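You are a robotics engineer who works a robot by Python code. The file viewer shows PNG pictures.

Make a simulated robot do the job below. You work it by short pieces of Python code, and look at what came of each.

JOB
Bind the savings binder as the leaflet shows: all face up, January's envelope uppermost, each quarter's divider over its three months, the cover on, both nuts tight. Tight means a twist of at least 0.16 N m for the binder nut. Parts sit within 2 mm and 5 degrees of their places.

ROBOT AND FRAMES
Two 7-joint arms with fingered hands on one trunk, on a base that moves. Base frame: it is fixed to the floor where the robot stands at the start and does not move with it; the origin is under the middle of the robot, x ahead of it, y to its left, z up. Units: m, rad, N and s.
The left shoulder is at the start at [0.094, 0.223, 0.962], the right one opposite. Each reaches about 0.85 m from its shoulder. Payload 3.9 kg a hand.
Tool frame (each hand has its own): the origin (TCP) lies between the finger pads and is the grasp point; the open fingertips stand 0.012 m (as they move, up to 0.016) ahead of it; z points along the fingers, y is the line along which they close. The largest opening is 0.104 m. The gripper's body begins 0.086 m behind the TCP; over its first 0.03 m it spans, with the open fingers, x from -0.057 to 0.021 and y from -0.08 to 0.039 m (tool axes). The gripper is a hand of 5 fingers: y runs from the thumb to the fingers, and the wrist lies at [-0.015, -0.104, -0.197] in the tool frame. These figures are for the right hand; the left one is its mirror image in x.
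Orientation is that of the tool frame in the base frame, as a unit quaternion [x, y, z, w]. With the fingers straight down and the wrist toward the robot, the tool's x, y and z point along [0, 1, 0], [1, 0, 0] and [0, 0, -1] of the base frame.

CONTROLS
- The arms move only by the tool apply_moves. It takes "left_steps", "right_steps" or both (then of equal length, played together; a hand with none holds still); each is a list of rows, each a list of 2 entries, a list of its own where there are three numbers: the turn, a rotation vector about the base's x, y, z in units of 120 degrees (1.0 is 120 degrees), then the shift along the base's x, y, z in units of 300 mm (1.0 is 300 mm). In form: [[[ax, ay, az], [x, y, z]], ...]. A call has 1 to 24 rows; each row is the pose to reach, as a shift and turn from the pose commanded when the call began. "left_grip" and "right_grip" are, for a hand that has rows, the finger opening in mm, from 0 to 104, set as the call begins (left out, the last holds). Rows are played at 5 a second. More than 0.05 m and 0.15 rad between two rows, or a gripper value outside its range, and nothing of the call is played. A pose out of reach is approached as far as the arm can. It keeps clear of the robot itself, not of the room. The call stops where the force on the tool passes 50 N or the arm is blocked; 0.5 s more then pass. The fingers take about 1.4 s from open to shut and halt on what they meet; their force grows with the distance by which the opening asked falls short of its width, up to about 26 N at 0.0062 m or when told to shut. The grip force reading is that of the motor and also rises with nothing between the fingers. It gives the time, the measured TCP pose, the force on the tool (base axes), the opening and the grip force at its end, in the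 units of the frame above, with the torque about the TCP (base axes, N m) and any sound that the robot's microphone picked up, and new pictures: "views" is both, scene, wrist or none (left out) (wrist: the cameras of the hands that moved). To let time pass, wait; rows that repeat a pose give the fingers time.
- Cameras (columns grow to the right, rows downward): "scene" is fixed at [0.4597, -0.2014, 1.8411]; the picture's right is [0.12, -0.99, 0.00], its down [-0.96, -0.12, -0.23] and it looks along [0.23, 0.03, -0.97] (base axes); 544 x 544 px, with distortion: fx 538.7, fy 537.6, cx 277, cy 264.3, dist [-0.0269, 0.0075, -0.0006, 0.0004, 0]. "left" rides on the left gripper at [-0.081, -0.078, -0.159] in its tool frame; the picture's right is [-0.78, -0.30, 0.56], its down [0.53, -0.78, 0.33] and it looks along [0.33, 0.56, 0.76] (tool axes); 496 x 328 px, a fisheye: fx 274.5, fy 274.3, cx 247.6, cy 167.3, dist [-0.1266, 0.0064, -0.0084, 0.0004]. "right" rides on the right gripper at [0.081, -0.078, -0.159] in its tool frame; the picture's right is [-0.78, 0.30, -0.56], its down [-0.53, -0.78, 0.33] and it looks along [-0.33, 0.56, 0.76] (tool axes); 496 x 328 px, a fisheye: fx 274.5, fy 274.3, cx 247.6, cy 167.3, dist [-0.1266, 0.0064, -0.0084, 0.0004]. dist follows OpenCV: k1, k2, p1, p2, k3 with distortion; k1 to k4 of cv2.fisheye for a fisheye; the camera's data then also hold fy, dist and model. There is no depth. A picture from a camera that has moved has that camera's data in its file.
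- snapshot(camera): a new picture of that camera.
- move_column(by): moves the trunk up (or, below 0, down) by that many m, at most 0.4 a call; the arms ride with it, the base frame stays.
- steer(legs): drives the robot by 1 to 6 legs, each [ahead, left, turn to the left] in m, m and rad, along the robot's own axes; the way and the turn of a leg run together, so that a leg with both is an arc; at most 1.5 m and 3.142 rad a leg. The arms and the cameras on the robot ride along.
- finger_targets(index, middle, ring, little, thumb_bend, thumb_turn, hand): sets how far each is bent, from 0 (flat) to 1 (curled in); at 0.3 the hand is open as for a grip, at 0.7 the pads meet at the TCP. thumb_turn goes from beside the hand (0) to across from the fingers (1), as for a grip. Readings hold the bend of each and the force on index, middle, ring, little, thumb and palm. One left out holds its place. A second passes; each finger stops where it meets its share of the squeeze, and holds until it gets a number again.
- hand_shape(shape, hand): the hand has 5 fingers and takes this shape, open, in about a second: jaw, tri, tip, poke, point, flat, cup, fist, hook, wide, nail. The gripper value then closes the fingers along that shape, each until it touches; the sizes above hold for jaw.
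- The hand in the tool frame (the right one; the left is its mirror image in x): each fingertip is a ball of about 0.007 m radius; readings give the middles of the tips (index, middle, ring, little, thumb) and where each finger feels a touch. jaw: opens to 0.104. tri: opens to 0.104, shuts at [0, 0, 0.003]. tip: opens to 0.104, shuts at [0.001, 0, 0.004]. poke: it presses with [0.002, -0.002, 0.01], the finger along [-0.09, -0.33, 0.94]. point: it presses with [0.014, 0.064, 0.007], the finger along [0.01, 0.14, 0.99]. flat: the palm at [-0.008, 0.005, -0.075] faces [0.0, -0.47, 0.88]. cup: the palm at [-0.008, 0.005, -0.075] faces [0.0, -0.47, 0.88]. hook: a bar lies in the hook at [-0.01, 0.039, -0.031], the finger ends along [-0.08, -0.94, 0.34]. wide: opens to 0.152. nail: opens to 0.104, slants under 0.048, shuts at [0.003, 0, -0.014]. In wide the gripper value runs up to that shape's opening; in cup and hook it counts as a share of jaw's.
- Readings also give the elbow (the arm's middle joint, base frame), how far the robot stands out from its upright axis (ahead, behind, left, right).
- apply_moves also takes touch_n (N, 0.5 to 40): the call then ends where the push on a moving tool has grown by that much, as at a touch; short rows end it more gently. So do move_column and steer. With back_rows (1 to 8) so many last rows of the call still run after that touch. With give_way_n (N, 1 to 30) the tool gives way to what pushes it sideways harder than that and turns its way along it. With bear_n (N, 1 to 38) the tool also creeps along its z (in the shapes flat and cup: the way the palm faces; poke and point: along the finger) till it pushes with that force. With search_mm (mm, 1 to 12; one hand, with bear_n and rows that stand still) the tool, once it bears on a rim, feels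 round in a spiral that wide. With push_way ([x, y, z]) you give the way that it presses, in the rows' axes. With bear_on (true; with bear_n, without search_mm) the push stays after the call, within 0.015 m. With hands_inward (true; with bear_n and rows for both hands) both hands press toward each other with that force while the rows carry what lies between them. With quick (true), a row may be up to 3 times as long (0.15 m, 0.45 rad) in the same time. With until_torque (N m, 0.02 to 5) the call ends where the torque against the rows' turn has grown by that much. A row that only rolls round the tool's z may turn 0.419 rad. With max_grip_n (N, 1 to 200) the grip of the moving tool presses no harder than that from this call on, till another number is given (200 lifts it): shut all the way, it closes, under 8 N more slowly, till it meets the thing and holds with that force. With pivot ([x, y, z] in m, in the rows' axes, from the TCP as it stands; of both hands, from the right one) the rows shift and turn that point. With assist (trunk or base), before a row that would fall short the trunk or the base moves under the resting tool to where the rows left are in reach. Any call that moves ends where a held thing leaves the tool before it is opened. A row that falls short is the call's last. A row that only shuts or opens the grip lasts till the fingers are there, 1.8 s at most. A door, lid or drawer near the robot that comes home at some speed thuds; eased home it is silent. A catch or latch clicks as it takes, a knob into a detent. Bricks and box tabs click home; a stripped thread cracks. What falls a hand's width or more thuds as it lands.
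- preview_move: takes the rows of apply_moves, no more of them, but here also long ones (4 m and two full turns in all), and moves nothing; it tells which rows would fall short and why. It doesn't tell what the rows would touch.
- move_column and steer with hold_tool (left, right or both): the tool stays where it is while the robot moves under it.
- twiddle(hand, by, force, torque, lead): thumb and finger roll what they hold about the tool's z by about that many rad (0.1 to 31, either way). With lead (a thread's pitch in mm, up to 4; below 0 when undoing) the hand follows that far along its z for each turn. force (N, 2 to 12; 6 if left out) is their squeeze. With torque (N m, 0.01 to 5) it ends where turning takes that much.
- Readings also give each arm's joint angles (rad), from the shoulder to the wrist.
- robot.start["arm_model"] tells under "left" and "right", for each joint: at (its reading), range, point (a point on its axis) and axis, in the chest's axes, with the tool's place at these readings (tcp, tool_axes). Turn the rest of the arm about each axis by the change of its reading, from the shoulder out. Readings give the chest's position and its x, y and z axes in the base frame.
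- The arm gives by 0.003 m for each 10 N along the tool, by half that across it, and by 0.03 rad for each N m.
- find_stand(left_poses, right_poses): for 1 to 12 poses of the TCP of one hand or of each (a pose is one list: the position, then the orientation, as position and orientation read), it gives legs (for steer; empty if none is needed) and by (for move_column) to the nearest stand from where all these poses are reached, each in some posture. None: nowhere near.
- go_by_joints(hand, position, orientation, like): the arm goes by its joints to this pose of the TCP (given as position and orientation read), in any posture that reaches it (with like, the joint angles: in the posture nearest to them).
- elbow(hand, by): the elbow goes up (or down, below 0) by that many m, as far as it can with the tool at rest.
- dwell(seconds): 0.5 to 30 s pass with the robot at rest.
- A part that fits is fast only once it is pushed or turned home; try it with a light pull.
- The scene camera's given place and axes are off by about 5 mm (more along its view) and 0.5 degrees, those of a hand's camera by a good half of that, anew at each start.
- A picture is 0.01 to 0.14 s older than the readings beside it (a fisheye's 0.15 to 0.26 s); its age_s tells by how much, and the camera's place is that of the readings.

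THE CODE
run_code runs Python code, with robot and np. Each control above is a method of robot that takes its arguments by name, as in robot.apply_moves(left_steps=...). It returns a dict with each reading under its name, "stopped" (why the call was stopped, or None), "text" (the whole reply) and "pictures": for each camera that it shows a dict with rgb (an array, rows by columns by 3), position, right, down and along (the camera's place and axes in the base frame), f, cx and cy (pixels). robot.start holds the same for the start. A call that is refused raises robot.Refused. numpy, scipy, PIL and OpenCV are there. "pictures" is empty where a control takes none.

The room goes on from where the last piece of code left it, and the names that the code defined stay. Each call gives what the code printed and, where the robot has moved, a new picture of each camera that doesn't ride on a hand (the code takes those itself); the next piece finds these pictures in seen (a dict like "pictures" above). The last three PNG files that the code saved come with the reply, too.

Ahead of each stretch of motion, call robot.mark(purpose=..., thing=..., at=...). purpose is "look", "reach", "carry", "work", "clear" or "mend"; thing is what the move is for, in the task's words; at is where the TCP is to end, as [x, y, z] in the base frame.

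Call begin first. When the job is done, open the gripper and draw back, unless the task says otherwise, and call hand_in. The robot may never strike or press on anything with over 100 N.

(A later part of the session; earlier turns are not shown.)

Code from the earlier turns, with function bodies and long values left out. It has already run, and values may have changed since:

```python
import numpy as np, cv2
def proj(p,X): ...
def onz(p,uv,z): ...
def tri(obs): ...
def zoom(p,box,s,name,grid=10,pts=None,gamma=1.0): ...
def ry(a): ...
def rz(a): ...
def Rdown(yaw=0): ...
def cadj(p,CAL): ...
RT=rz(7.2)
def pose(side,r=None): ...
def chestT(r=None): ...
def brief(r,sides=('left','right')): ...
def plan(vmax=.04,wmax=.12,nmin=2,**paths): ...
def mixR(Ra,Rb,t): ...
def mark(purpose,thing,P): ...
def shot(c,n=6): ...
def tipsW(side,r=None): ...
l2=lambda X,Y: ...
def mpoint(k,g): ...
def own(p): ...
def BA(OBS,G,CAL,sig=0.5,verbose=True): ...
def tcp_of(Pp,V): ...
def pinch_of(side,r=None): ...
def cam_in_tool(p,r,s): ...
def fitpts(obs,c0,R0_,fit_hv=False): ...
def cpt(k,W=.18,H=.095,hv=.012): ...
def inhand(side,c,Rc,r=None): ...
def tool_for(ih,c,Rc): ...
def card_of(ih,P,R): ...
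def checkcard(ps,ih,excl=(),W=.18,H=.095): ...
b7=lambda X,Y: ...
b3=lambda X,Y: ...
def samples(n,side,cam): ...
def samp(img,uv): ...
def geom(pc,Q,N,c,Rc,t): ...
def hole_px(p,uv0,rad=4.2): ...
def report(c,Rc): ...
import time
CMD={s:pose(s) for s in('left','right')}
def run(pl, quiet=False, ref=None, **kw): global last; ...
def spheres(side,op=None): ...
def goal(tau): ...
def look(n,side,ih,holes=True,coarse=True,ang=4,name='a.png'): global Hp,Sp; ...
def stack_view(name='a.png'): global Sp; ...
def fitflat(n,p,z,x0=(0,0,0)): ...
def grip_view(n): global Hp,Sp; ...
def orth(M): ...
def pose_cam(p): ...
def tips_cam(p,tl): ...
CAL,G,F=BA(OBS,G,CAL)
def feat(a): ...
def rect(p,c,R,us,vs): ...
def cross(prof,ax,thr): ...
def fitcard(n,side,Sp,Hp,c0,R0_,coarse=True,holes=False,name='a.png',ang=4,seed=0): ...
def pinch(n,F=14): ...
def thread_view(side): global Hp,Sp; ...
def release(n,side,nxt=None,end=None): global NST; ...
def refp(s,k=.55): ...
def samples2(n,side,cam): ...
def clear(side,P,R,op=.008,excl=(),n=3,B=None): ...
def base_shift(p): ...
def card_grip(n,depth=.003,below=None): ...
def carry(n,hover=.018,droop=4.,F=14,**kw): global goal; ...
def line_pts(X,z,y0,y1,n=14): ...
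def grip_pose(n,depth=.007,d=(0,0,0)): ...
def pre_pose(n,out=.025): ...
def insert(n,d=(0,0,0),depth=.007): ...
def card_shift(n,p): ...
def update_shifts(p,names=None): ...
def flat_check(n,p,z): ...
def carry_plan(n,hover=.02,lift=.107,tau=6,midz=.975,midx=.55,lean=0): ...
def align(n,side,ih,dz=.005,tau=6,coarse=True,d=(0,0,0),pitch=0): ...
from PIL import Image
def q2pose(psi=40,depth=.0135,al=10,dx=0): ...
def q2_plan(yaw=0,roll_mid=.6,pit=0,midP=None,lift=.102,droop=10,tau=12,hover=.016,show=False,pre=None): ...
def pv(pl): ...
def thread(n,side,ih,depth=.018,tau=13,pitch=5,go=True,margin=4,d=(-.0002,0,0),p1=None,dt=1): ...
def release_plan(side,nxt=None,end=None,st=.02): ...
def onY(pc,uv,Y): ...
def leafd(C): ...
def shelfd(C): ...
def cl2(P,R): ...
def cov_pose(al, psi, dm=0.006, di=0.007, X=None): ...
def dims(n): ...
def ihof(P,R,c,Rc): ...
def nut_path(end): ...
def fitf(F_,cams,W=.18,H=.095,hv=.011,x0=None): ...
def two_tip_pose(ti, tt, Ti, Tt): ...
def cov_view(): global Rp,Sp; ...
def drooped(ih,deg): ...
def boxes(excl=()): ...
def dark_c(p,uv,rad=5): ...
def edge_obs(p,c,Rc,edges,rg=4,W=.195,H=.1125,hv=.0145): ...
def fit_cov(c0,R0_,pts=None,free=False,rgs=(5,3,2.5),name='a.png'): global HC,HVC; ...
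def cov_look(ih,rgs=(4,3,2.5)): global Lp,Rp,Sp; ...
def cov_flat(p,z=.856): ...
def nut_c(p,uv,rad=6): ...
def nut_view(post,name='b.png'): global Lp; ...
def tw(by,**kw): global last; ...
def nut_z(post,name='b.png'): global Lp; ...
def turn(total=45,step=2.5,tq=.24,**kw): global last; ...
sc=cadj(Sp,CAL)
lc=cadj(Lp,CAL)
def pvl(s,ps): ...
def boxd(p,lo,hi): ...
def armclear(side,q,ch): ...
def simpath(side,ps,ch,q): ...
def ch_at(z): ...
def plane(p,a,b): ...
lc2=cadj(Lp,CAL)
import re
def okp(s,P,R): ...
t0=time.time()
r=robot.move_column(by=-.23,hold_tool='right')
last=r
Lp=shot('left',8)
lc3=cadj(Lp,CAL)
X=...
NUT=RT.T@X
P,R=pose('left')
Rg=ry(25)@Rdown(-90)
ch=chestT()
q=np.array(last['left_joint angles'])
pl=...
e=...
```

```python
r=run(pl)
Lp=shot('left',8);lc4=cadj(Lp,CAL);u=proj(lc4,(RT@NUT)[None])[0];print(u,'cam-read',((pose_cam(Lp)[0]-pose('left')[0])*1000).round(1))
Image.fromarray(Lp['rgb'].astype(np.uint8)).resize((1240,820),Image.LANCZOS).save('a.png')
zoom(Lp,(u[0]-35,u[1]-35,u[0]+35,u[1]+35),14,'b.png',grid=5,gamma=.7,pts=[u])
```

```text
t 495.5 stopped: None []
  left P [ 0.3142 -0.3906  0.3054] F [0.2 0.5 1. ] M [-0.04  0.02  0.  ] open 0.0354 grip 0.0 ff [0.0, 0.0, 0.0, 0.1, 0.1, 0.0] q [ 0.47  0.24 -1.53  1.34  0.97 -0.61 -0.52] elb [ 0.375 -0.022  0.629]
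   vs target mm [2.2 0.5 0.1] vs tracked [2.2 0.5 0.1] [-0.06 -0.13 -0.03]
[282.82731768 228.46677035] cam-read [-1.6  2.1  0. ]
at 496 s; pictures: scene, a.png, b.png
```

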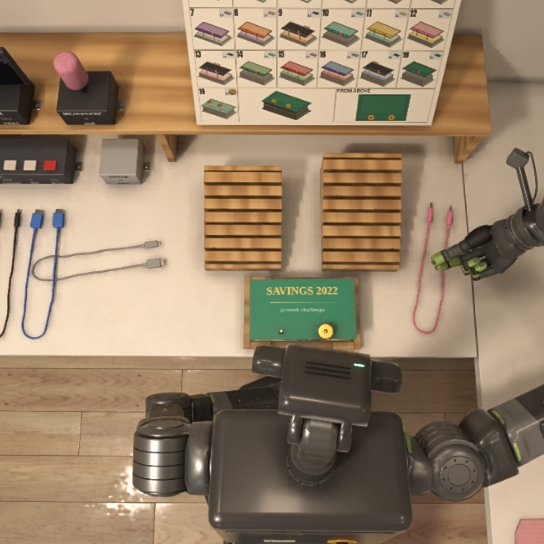

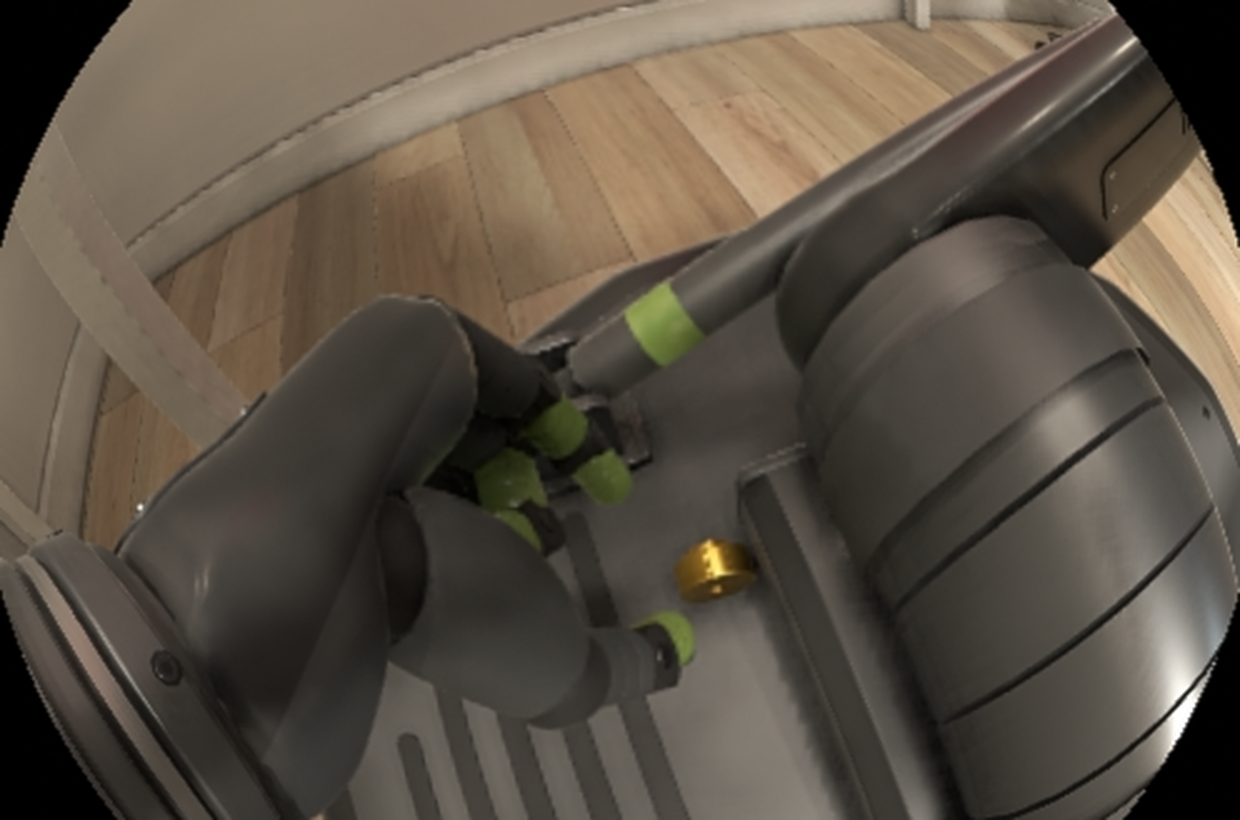

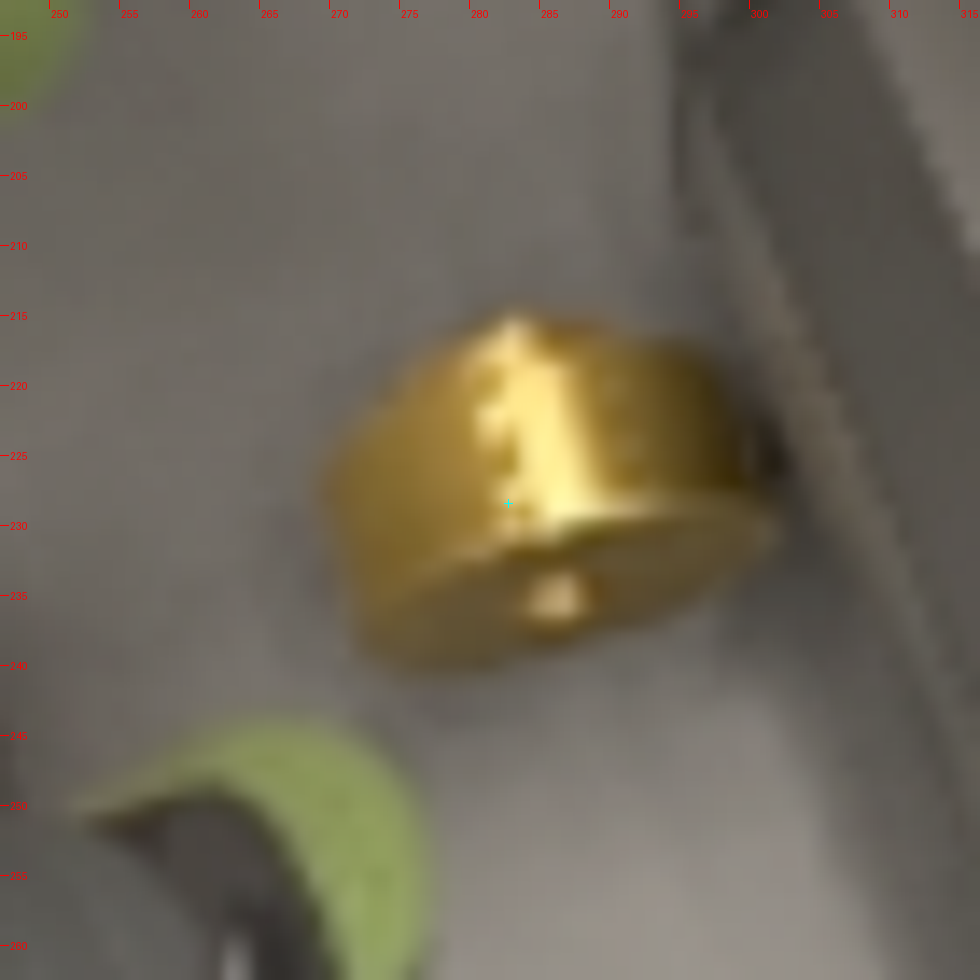

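```python
Xf,e=tri([(lc3,np.array([310.7,74.9])),(lc4,np.array([286.3,235.3]))]);print('face centre',RT.T@Xf,e)
Xc,e=tri([(sc,np.array([321.5,441.7])),(lc2,np.array([339,134.5])),(lc3,np.array([309.6,72.8])),(lc4,np.array([285.2,228.2]))]);print('centre',RT.T@Xc,e)
def cyl(c,yaw,r=.0125,h=.012):
    a=np.linspace(0,2*np.pi,24,endpoint=False);ring=np.c_[r*np.cos(a),0*a,r*np.sin(a)]
    return np.r_[ring+[0,h/2,0],ring-[0,h/2,0]]@rz(yaw).T+c
zc=(RT.T@Xf)[2]
A=RT.T@onz(lc4,np.array([272.5,239.]),zc)[0];B=RT.T@onz(lc4,np.array([301.5,230.3]),zc)[0];print(A,B,np.linalg.norm(A-B),np.degrees(np.arctan2(*(A-B)[1::-1])))
c=RT.T@Xf-[0,.006,0]
ims=[zoom(Lp,(u[0]-25,u[1]-25,u[0]+25,u[1]+25),10,None,grid=5,gamma=.7,pts=proj(lc4,cyl(c,y)@RT.T)) for y in (0,-8,8)]
Image.fromarray(np.hstack([np.array(i) for i in ims])).save('b.png')
```

```text
face centre [ 0.29070466 -0.38330145  0.26220432] [array([ 0.1, -0.1]), array([-0.2,  0.3])]
centre [ 0.29040682 -0.38996763  0.26133218] [array([0. , 0.6]), array([-0.3,  0.2]), array([ 0.3, -0.2]), array([-1.5,  0.7])]
[ 0.30217291 -0.38478741  0.26220432] [ 0.27726136 -0.38258722  0.26220432] 0.02500852001620119 -5.047262706718703
at 496 s; pictures: b.png
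```

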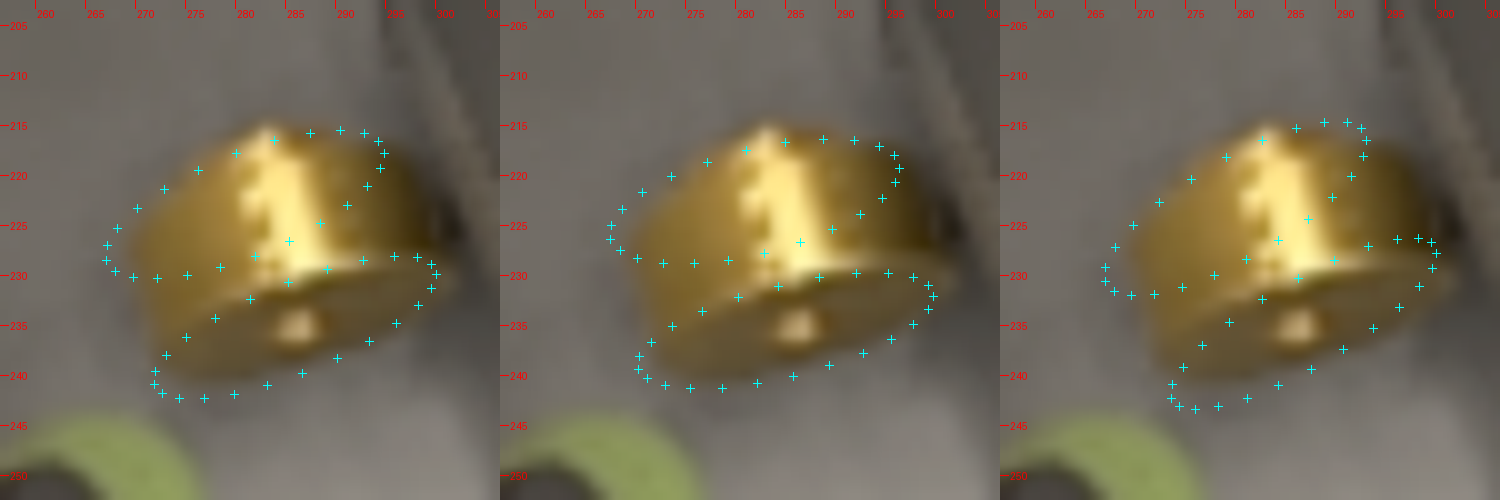

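```python
NUT=np.array([.2897,-.389,.2615]);P,R=pose('left');Pc_,Rc_=pose_cam(Lp);Rg2=rz(-4)@R
Pg=NUT-Rg2[:,2]*.0058+Rg2[:,1]*.0012+(P-Pc_)
pl={'left':[(Pg-Rg2[:,2]*d+(P-Pg+R[:,2]*.044)*k,mixR(R,Rg2,1-k)) for d,k in ((.036,.6),(.026,.2),(.018,0),(.012,0),(.007,0),(.003,0),(0,0))]}
t=pv(pl);print(Pg,t)
if 'every' in t:
    r=run(pl,left_grip=27,touch_n=3);print(r['left_fingertips'],r.get('left_touch'))
    Lp=shot('left',8);lc5=cadj(Lp,CAL);u=proj(lc5,(RT@NUT)[None])[0];print(u,'cam-read',((pose_cam(Lp)[0]-pose('left')[0])*1000).round(1))
    tp=tips_cam(Lp,np.array(r['left_fingertips'])[[0,4]]);print((tp@RT).round(4))
    zoom(Lp,(215,180,295,260),12,'b.png',grid=5,gamma=.7,pts=np.r_[[u],proj(lc5,np.r_[tp,[tp.mean(0)]])])
```

```text
[ 0.29366253 -0.39248548  0.26672812] 7 rows: every row is in reach
t 497.7 stopped: None []
  left P [ 0.2931 -0.3913  0.2665] F [-1.1 -0.2 -0.2] M [-0.01  0.   -0.03] open 0.0275 grip 0.0 ff [0.1, 0.0, 0.1, 0.1, 0.0, 0.0] q [ 0.46  0.14 -1.57  1.11  1.14 -0.55 -0.76] elb [ 0.373 -0.057  0.626]
   vs target mm [-0.6  1.2 -0.2] vs tracked [ 1.6  1.7 -0.2] [ 0.03 -0.05 -0.39]
[[0.0, 0.0206, 0.004], [0.0089, -0.0043, -0.0464], [0.025, -0.0067, -0.0545], [0.0357, -0.0084, -0.0623], [0.0003, -0.0213, 0.0034]] None
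[257.19612885 226.17042818] cam-read [-0.5 -1.4 -0.9]
[[ 0.2893 -0.4131  0.262 ]
 [ 0.2931 -0.3714  0.2624]]
at 498 s; pictures: scene, b.png
```

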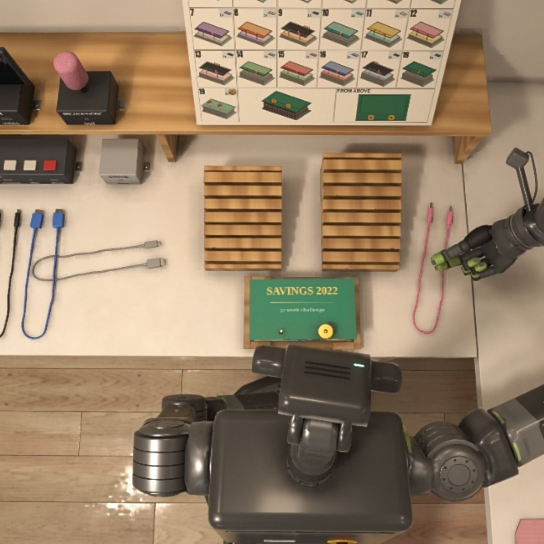

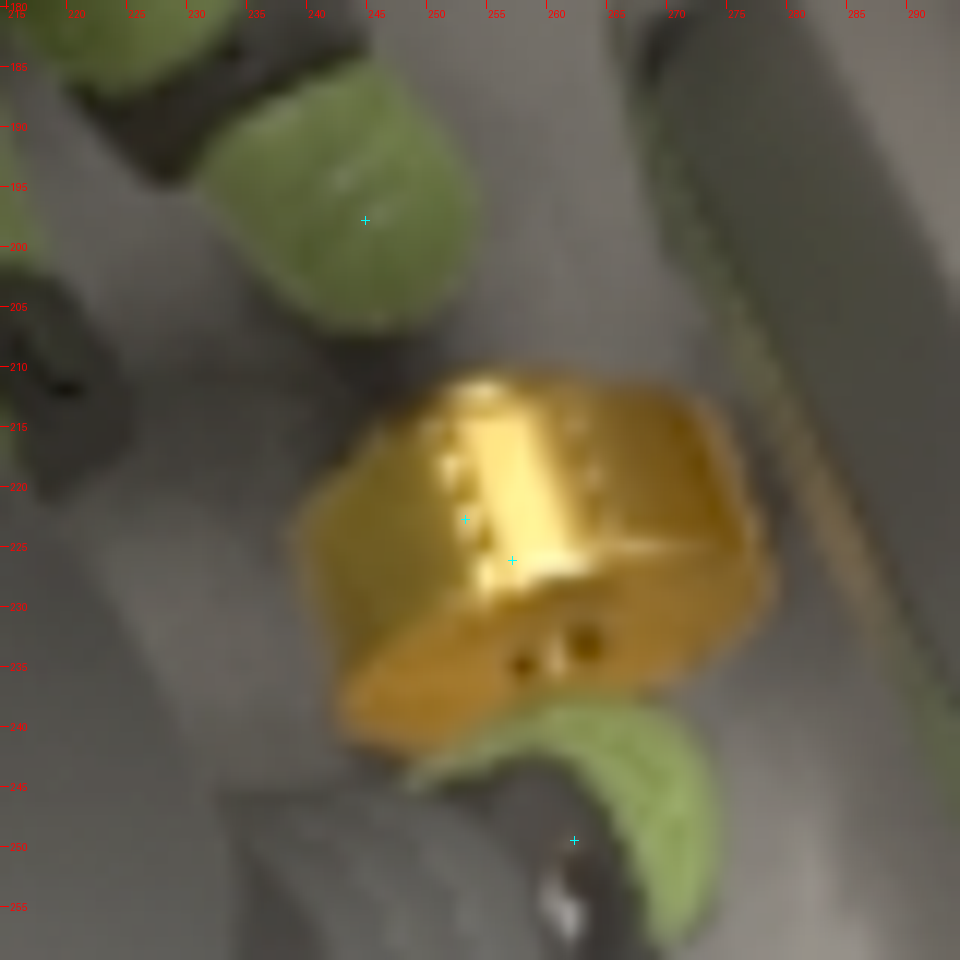

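```python
P,R=pose('left');d=np.array([-.0015,.0022,-.0003])
pl={'left':[(P+d*.6,R),(P+d,R)]};t=pv(pl);print(t)
if 'every' in t:
    r=run(pl,touch_n=3);P,R=pose('left')
    r=run({'left':[(P,R)]*5},left_grip=0,max_grip_n=12);print(r['left_fingertips'],r.get('left_touch'))
    Lp=shot('left',8);lc5=cadj(Lp,CAL);tp=tips_cam(Lp,np.array(r['left_fingertips'])[[0,4]]);print((tp@RT).round(4))
    zoom(Lp,(215,180,295,260),12,'b.png',grid=5,gamma=.7,pts=proj(lc5,np.r_[tp,[tp.mean(0)]]))
```

```text
2 rows: every row is in reach
t 498.3 stopped: None []
  left P [ 0.2913 -0.3913  0.2657] F [-0.2 -1.  -0.4] M [ 0.03 -0.02  0.01] open 0.0275 grip 0.0 ff [0.0, 0.0, 0.0, 0.1, 0.0, 0.0] q [ 0.46  0.14 -1.57  1.11  1.14 -0.55 -0.76] elb [ 0.372 -0.058  0.625]
   vs target mm [-0.3 -2.2 -0.5] vs tracked [ 1.3 -0.5 -0.7] [ 0.03 -0.05 -0.39]
t 500.5 stopped: None []
  left P [ 0.2912 -0.3913  0.2657] F [-0.1 -0.4  1.2] M [ 0.    0.   -0.01] open 0.0133 grip 5.8 ff [4.3, 0.0, 0.1, 0.2, 4.0, 0.0] q [ 0.46  0.14 -1.57  1.11  1.14 -0.55 -0.76] elb [ 0.372 -0.058  0.625]
   vs target mm [-0.1  0.   0. ] vs tracked [ 1.2 -0.5 -0.7] [ 0.03 -0.05 -0.39]
[[-0.0008, 0.0127, 0.0029], [0.0079, -0.0031, -0.058], [0.0248, -0.0055, -0.0642], [0.0373, -0.0059, -0.0688], [-0.001, -0.0115, 0.0037]] [[-0.0018, 0.0085, 0.0018], None, None, None, [-0.0025, -0.007, 0.0013]]
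[[ 0.2883 -0.4038  0.2637]
 [ 0.2897 -0.3797  0.2631]]
at 501 s; pictures: scene, b.png
```

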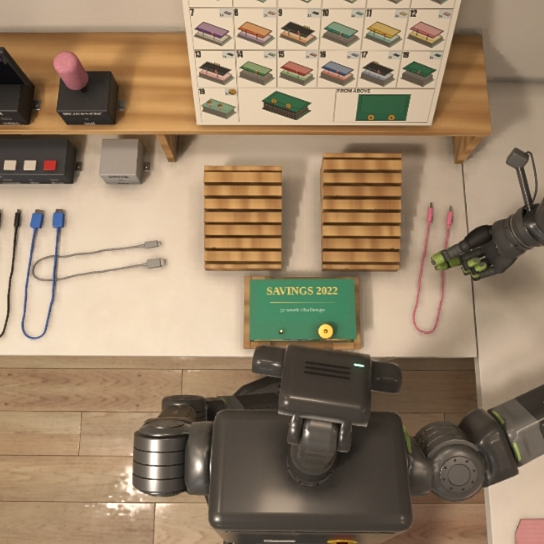

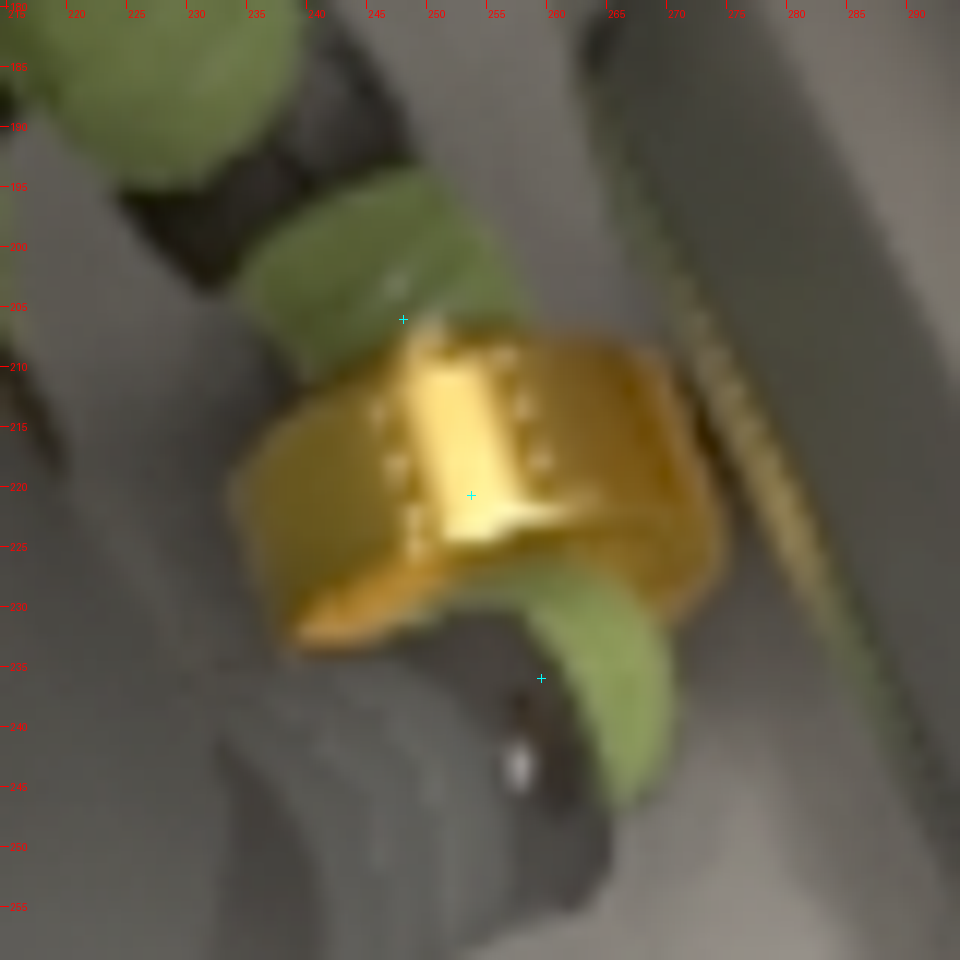

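```python
P,R=pose('left')
r=run({'left':[(P,R)]*2+[(P-R[:,2]*d,R) for d in (.002,.006,.014,.024)]},max_grip_n=12);print(r['left_fingertips'],r.get('left_touch'))
Lp=shot('left',8);lc5=cadj(Lp,CAL);tp=tips_cam(Lp,np.array(r['left_fingertips'])[[0,4]])
zoom(Lp,(215,180,295,260),12,'b.png',grid=5,gamma=.7,pts=proj(lc5,np.r_[tp,[tp.mean(0)]]))
```

```text
t 502.8 stopped: None []
  left P [ 0.3013 -0.3945  0.2877] F [ 0.2 -0.2 -0.9] M [-0.02 -0.03  0.  ] open 0.0133 grip 5.6 ff [4.5, 0.0, 0.1, 0.1, 4.0, 0.0] q [ 0.48  0.18 -1.56  1.22  1.06 -0.6  -0.65] elb [ 0.377 -0.044  0.627]
   vs target mm [ 0.1 -2.4  0.2] vs tracked [ 1.3 -2.9 -0.4] [ 0.03 -0.05 -0.39]
[[-0.0008, 0.0127, 0.0029], [0.0082, -0.0018, -0.0579], [0.0268, -0.0049, -0.0653], [0.037, -0.006, -0.0701], [-0.001, -0.0115, 0.0037]] [[-0.0025, 0.0084, 0.002], None, None, None, [-0.0016, -0.0075, 0.0005]]
at 503 s; pictures: scene, b.png
```

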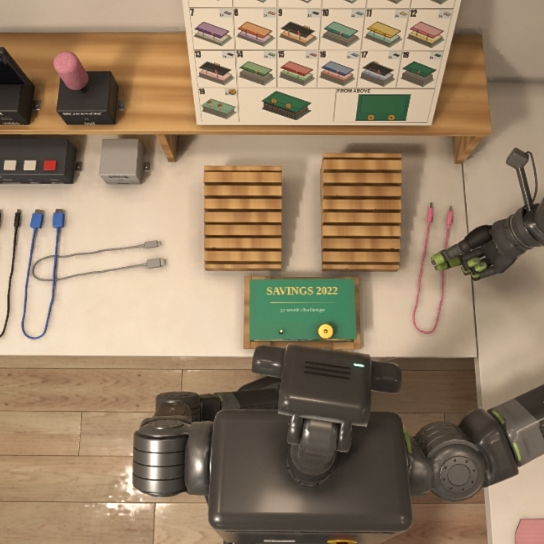

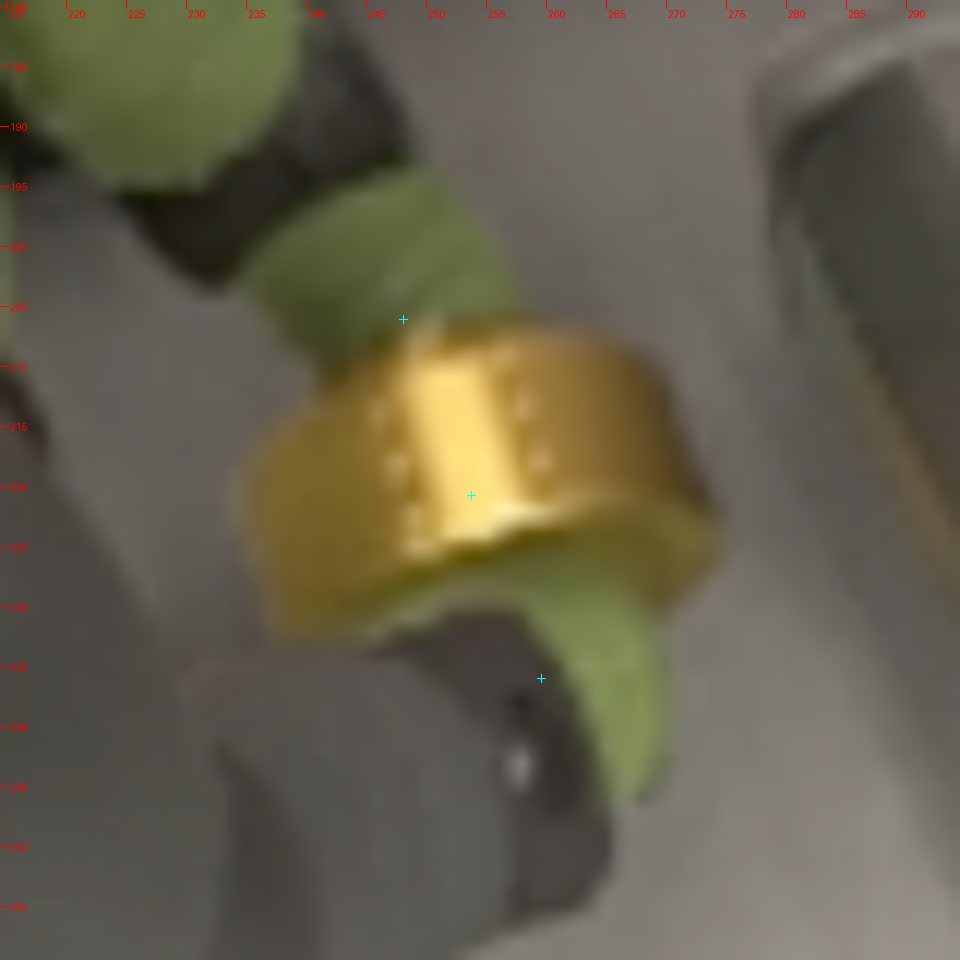

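```python
P,R=pose('left');Rt=ry(5)@Rdown(-80);Pt=np.array([.365,-.12,.43]);ch=chestT();q=np.array(last['left_joint angles'])
pl=plan(vmax=.03,wmax=.1,left=[(np.array([.33,-.365,.345]),R),(np.array([.368,-.25,.395]),mixR(R,Rt,.4)),(Pt,Rt)]);t=pv(pl);print(t)
print([(c[0],c[1]) for _,_,c in simpath('left',pl['left'],ch,q)])
if 'every' in t:
    mark('mend','fallen binder nut',[.60,-.07,.818])
    r=run(pl);print(r['left_fingertips'],r.get('left_touch'))
    if r['left_finger forces'][0]>2:
        r=robot.move_column(by=.23,hold_tool='right');last=r;CMD['left']=pose('left');CMD['right']=pose('right');brief(r);print(chestT()[0],r['trunk travel left (down, up)'])
Lp=shot('left',8);Image.fromarray(Lp['rgb'].astype(np.uint8)).resize((992,656),Image.LANCZOS).save('b.png')
```

```text
12 rows: every row is in reach
[(np.float64(0.06), 'upper'), (np.float64(0.054), 'upper'), (np.float64(0.048), 'upper'), (np.float64(0.044), 'upper'), (np.float64(0.043), 'upper'), (np.float64(0.045), 'upper'), (np.float64(0.052), 'fore'), (np.float64(0.055), 'fore'), (np.float64(0.059), 'fore'), (np.float64(0.065), 'fore'), (np.float64(0.072), 'fore'), (np.float64(0.08), 'hand')]
t 505.7 stopped: None []
  left P [ 0.3662 -0.1185  0.4316] F [ 0.2  0.1 -0.2] M [0.03 0.01 0.  ] open 0.0122 grip 6.5 ff [6.0, 0.0, 0.0, 0.1, 5.3, 0.1] q [ 0.24  1.22 -1.29  2.17  0.5  -0.34 -0.25] elb [0.327 0.216 0.814]
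   vs target mm [1.2 1.5 1.6] vs tracked [ 2.5 -1.4  1.2] [-0.17 -0.2  -0.27]
[[-0.0008, 0.0127, 0.0029], [0.0082, -0.0018, -0.0579], [0.0248, -0.0037, -0.0649], [0.037, -0.006, -0.0701], [-0.001, -0.0115, 0.0037]] [[-0.0009, 0.0077, 0.0018], None, None, None, [-0.0012, -0.0068, 0.0019]]
t 509.7 stopped: None []
  left P [ 0.3646 -0.1187  0.6596] F [ 0.2 -0.6 -1. ] M [-0.04 -0.02  0.  ] open 0.0122 grip 6.4 ff [6.0, 0.0, 0.1, 0.0, 5.3, 0.0] q [ 0.36  1.13 -1.53  1.98  0.94 -0.33 -0.5 ] elb [0.298 0.204 1.055]
  right P [ 0.6473 -0.5366  0.9501] F [-0.3  0.2  0. ] M [-0.01  0.03  0.02] open 0.0094 grip 0.1 ff [0.1, 0.0, 0.0, 0.0, 0.0, 0.0] q [ 1.52  1.05 -1.71  1.6   2.02 -1.32  1.67] elb [ 0.416 -0.807  1.188]
[ 0.20090783 -0.30619487  1.2034    ] [-0.319, 0.073]
at 510 s; pictures: scene, b.png
```

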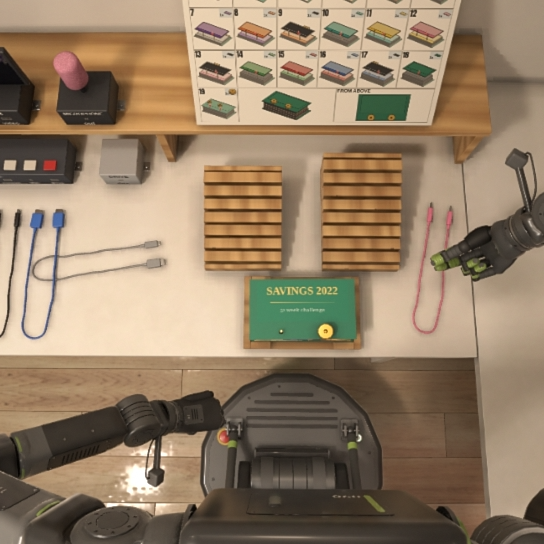

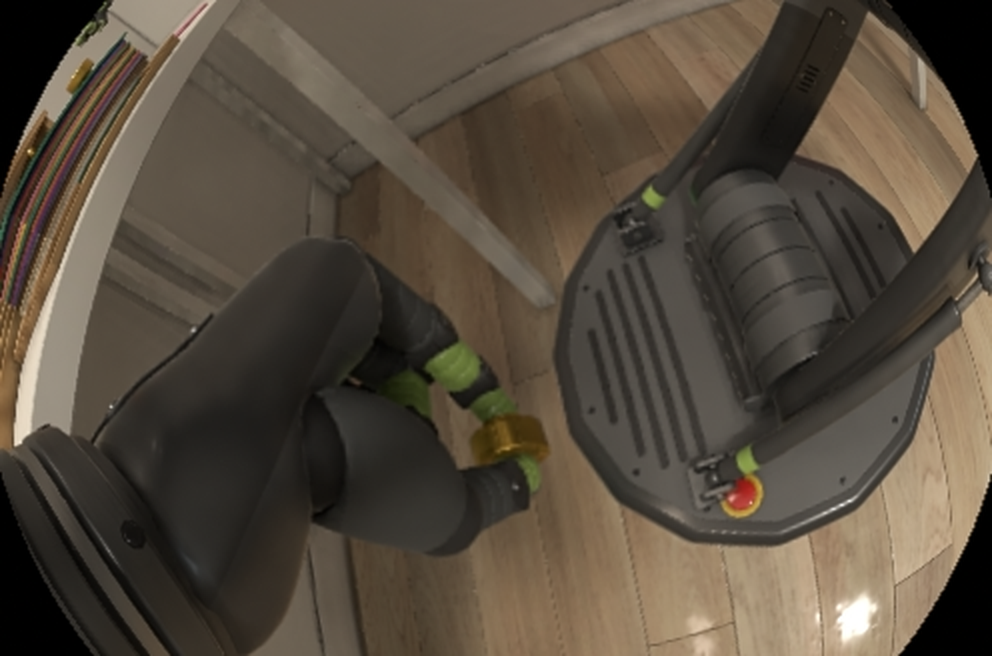

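```python
P,R=pose('left');ch=chestT();q=np.array(last['left_joint angles']);Rt=Rdown(-15)
W=[(np.array([.385,-.08,.76]),Rdown(-68)),(np.array([.43,-.06,.84]),Rdown(-57)),(np.array([.515,-.055,.858]),Rdown(-38)),(np.array([.58,-.06,.848]),Rdown(-18)),(np.array([.59,-.06,.828]),Rt)]
pl=plan(vmax=.03,wmax=.1,left=W);t=pv(pl);print(t)
o=simpath('left',pl['left'],ch,q)
for (P_,R_),(q_,e,c) in zip(pl['left'],o): print(P_.round(3),q_.round(2),round(e,3),c[:2])
if 'every' in t and min(c[0] for _,_,c in o[:-3])>.025:
    r=run(pl);print(r['left_fingertips'],r.get('left_touch'))
    Lp=shot('left',8);Image.fromarray(Lp['rgb'].astype(np.uint8)).resize((992,656),Image.LANCZOS).save('a.png')
    lc5=cadj(Lp,CAL);tp=tips_cam(Lp,np.array(r['left_fingertips'])[[0,4]]);zoom(Lp,(215,180,295,260),12,'b.png',grid=5,gamma=.7,pts=proj(lc5,np.r_[tp,[tp.mean(0)]]))
```

```text
15 rows: every row is in reach
[ 0.366 -0.11   0.679] [ 0.32  1.19 -1.47  2.06  0.86 -0.33 -0.42] 0.0 (np.float64(0.06), 'hand')
[ 0.37  -0.101  0.701] [ 0.26  1.26 -1.4   2.13  0.76 -0.33 -0.31] 0.0 (np.float64(0.057), 'hand')
[ 0.375 -0.091  0.726] [ 0.21  1.34 -1.33  2.21  0.67 -0.33 -0.18] 0.0 (np.float64(0.053), 'hand')
[ 0.383 -0.082  0.752] [ 0.18  1.42 -1.28  2.29  0.6  -0.32 -0.05] 0.0 (np.float64(0.053), 'hand')
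[ 0.393 -0.074  0.782] [ 0.2   1.5  -1.24  2.36  0.6  -0.33  0.05] 0.0 (np.float64(0.047), 'hand')
[ 0.408 -0.066  0.815] [ 0.24  1.59 -1.19  2.43  0.68 -0.34  0.08] 0.0 (np.float64(0.054), 'hand')
[ 0.427 -0.06   0.838] [ 0.29  1.64 -1.14  2.46  0.76 -0.37  0.13] 0.0 (np.float64(0.053), 'hand')
[ 0.452 -0.058  0.848] [ 0.33  1.62 -1.11  2.45  0.77 -0.42  0.24] 0.0 (np.float64(0.043), 'hand')
[ 0.483 -0.056  0.855] [ 0.38  1.57 -1.06  2.42  0.77 -0.51  0.36] 0.0 (np.float64(0.042), 'hand')
[ 0.511 -0.055  0.858] [ 0.42  1.5  -1.02  2.39  0.74 -0.61  0.49] 0.0 (np.float64(0.045), 'hand')
[ 0.533 -0.056  0.857] [ 0.43  1.44 -0.99  2.36  0.69 -0.71  0.61] 0.0 (np.float64(0.044), 'hand')
[ 0.552 -0.058  0.855] [ 0.45  1.36 -0.97  2.34  0.64 -0.8   0.71] 0.0 (np.float64(0.042), 'hand')
[ 0.568 -0.059  0.852] [ 0.46  1.3  -0.95  2.31  0.59 -0.89  0.8 ] 0.0 (np.float64(0.039), 'hand')
[ 0.581 -0.06   0.847] [ 0.46  1.25 -0.94  2.28  0.56 -0.95  0.85] 0.0 (np.float64(0.034), 'hand')
[ 0.59  -0.06   0.828] [ 0.44  1.19 -0.95  2.22  0.49 -0.96  0.89] 0.0 (np.float64(0.015), 'hand')
t 513.5 stopped: None []
  left P [ 0.5904 -0.0603  0.8288] F [ 0.5  1.3 -0.5] M [ 0.02 -0.01 -0.02] open 0.0122 grip 10.5 ff [8.5, 0.0, 0.1, 0.0, 7.6, 0.1] q [ 0.4   1.18 -0.91  2.23  0.49 -0.97  0.88] elb [0.31  0.214 1.079]
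   vs target mm [ 0.4 -0.3  0.8] vs tracked [ 0.4 -0.3  0.8] [-0.06  0.1   0.34]
[[-0.001, 0.0119, 0.0037], [0.0088, -0.0019, -0.0589], [0.0253, -0.0043, -0.0663], [0.0368, -0.0054, -0.071], [-0.0009, -0.0113, 0.0015]] [[-0.0006, 0.0082, 0.0019], None, None, None, [-0.002, -0.0079, 0.0006]]
at 514 s; pictures: scene, a.png, b.png
```

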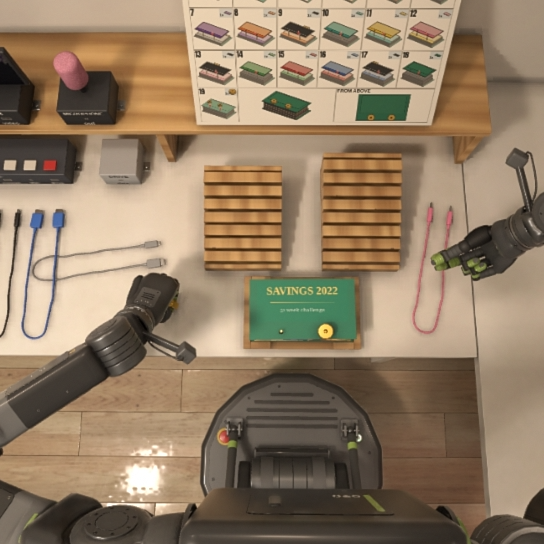

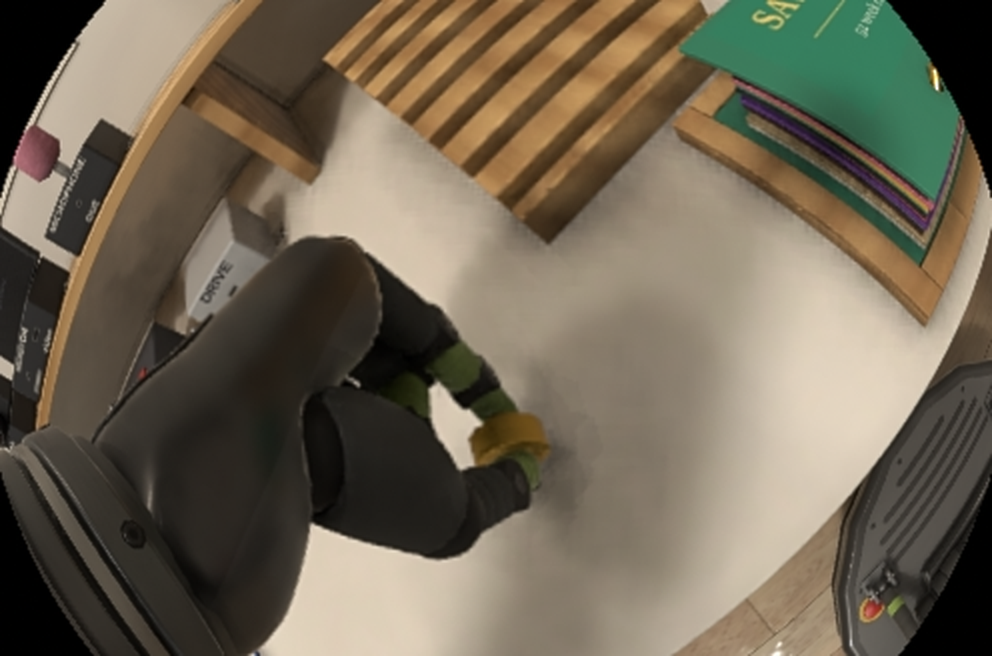

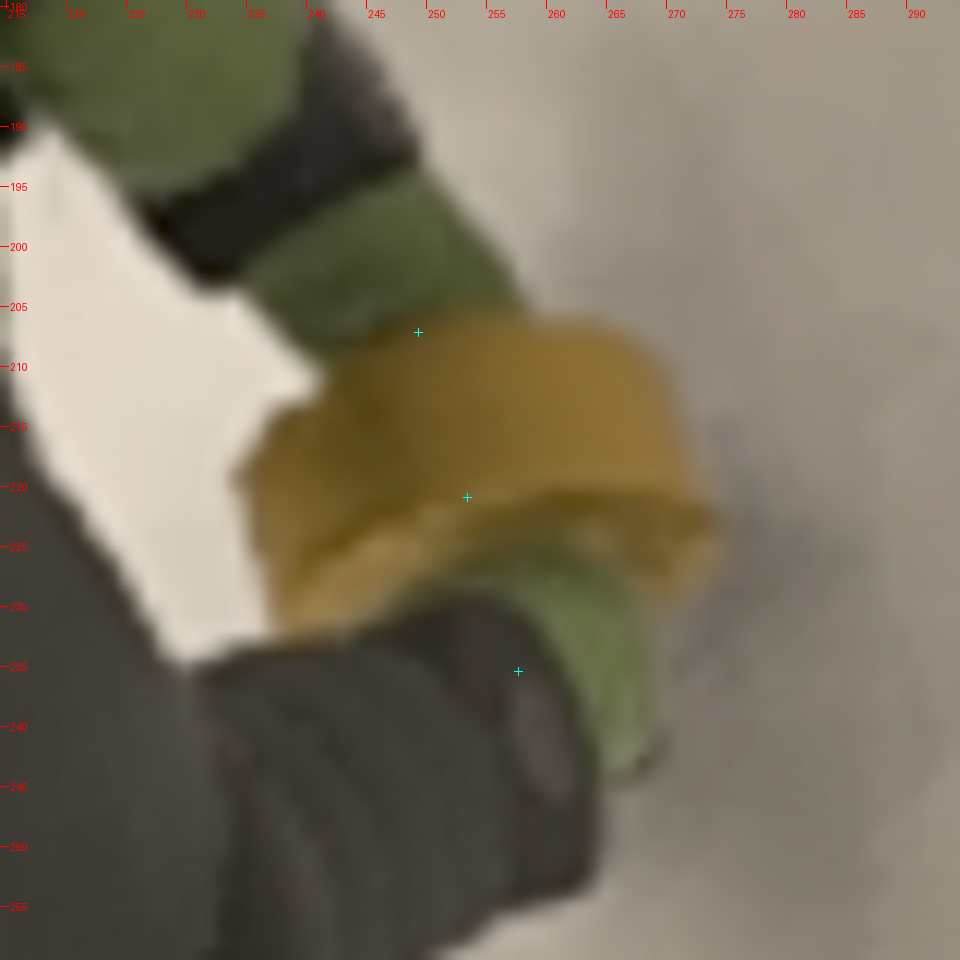

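```python
P,R=pose('left')
r=run({'left':[(P-[0,0,d],R) for d in (.003,.006,.008,.009,.01,.011,.012,.013,.014)]},touch_n=2)
P,R=pose('left');print(P,r['left_fingertips'])
```

```text
t 515.8 stopped: stopped in row 9 (left hand): the force on the tool changed by as much as was asked; the commanded pose now lies on the row's line, as far along as the tool got []
  left P [ 0.5898 -0.0597  0.8168] F [ 0.9 -0.1 -0.3] M [-0.   -0.01  0.01] open 0.0126 grip 12.1 ff [10.9, 0.1, 0.1, 0.0, 10.2, 0.0] q [ 0.38  1.17 -0.91  2.21  0.46 -0.95  0.89] elb [0.305 0.209 1.074]
   vs target mm [-0.6  0.6  2. ] vs tracked [0. 0. 0.] [0. 0. 0.]
[ 0.58976957 -0.05968839  0.8168    ] [[-0.0017, 0.0105, 0.0036], [0.0088, -0.0019, -0.0589], [0.0253, -0.0043, -0.0663], [0.0368, -0.0054, -0.071], [-0.0002, -0.0115, 0.0017]]
at 516 s; pictures: scene
```

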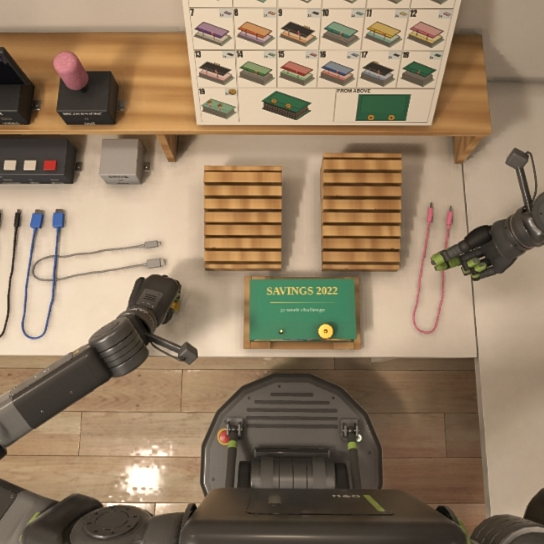

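```python
r=run({'left':[(P,R)]*3},left_grip=38);print(r['left_fingertips'])
Lp=shot('left',6);lc5=cadj(Lp,CAL);tp=tips_cam(Lp,np.array(r['left_fingertips'])[[0,4]]);zoom(Lp,(205,170,305,270),9,'b.png',grid=5,gamma=.7,pts=proj(lc5,np.r_[tp,[tp.mean(0)]]))
```

```text
t 517.8 stopped: None []
  left P [ 0.5897 -0.0593  0.8166] F [-1.1 -0.1 -0.5] M [-0.01 -0.01  0.  ] open 0.0383 grip 0.0 ff [0.0, 0.0, 0.0, 0.1, 0.0, 0.1] q [ 0.38  1.17 -0.91  2.21  0.46 -0.94  0.89] elb [0.305 0.209 1.074]
   vs target mm [-0.   0.4 -0.2] vs tracked [-0.   0.4 -0.2] [-0.  0. -0.]
[[-0.0004, 0.0256, 0.0035], [0.0085, -0.0048, -0.0471], [0.0263, -0.0074, -0.0548], [0.0365, -0.0075, -0.062], [-0.0001, -0.0271, 0.0025]]
at 518 s; pictures: scene, b.png
```

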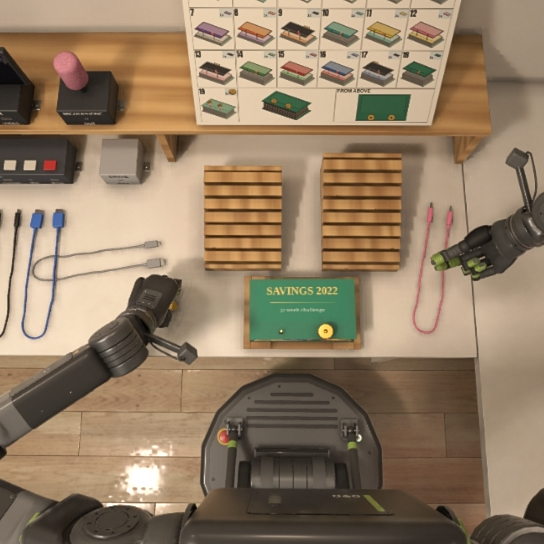

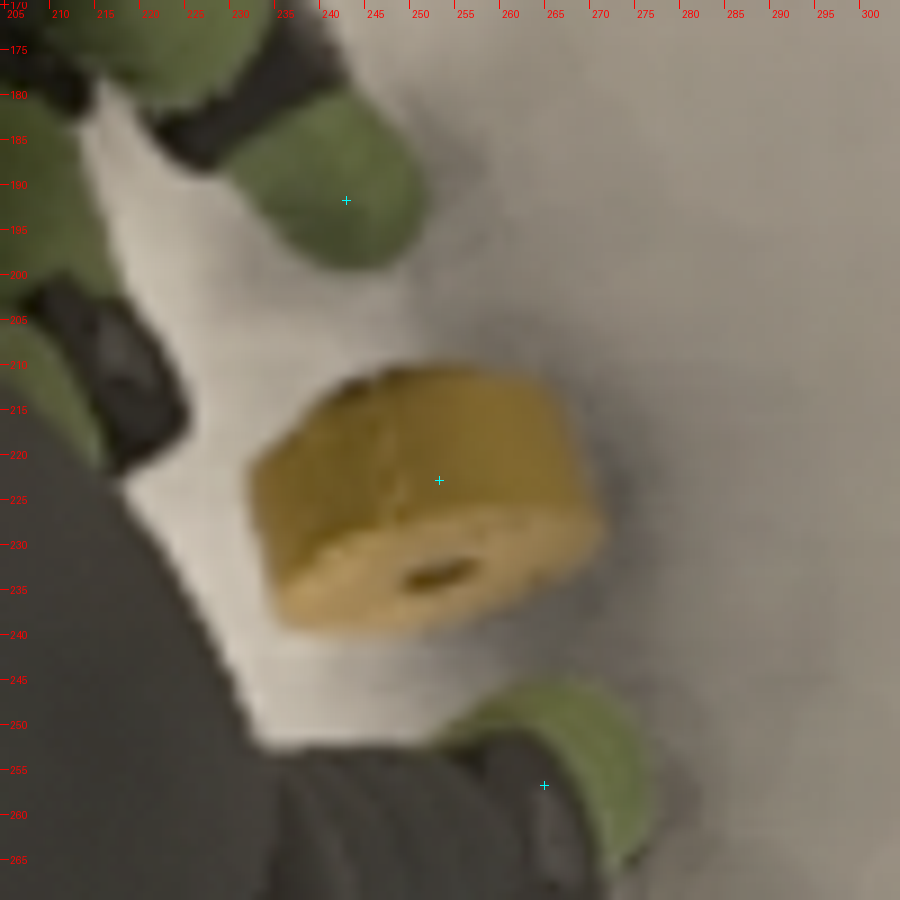

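```python
P,R=pose('left');ex,ey=R[:,0],R[:,1];ez=np.array([0,0,1.])
ps=[(P+ex*x+ey*y+ez*z,R) for x,y,z in ((.001,.004,.004),(.002,.010,.0068),(.002,.014,.0072),(.002,.018,.008),(.002,.022,.009),(.002,.026,.0102),(.002,.029,.0115),(.002,.031,.014))]
r=run({'left':ps},touch_n=5)
Lp=shot('left',6);lc5=cadj(Lp,CAL);tp=tips_cam(Lp,np.array(r['left_fingertips'])[[0,4]]);zoom(Lp,(205,170,325,290),8,'b.png',grid=5,gamma=.7,pts=proj(lc5,np.r_[tp,[tp.mean(0)]]))
```

```text
t 519.9 stopped: None []
  left P [ 0.6206 -0.0673  0.831 ] F [-0.7  0.1  0.6] M [-0.    0.05 -0.02] open 0.0383 grip 0.1 ff [0.0, 0.0, 0.1, 0.0, 0.1, 0.0] q [ 0.48  1.1  -0.9   2.15  0.55 -1.    0.81] elb [0.324 0.201 1.063]
   vs target mm [ 0.3 -2.1  0.4] vs tracked [ 0.3 -1.7  0.2] [-0.  0. -0.]
at 520 s; pictures: scene, b.png
```

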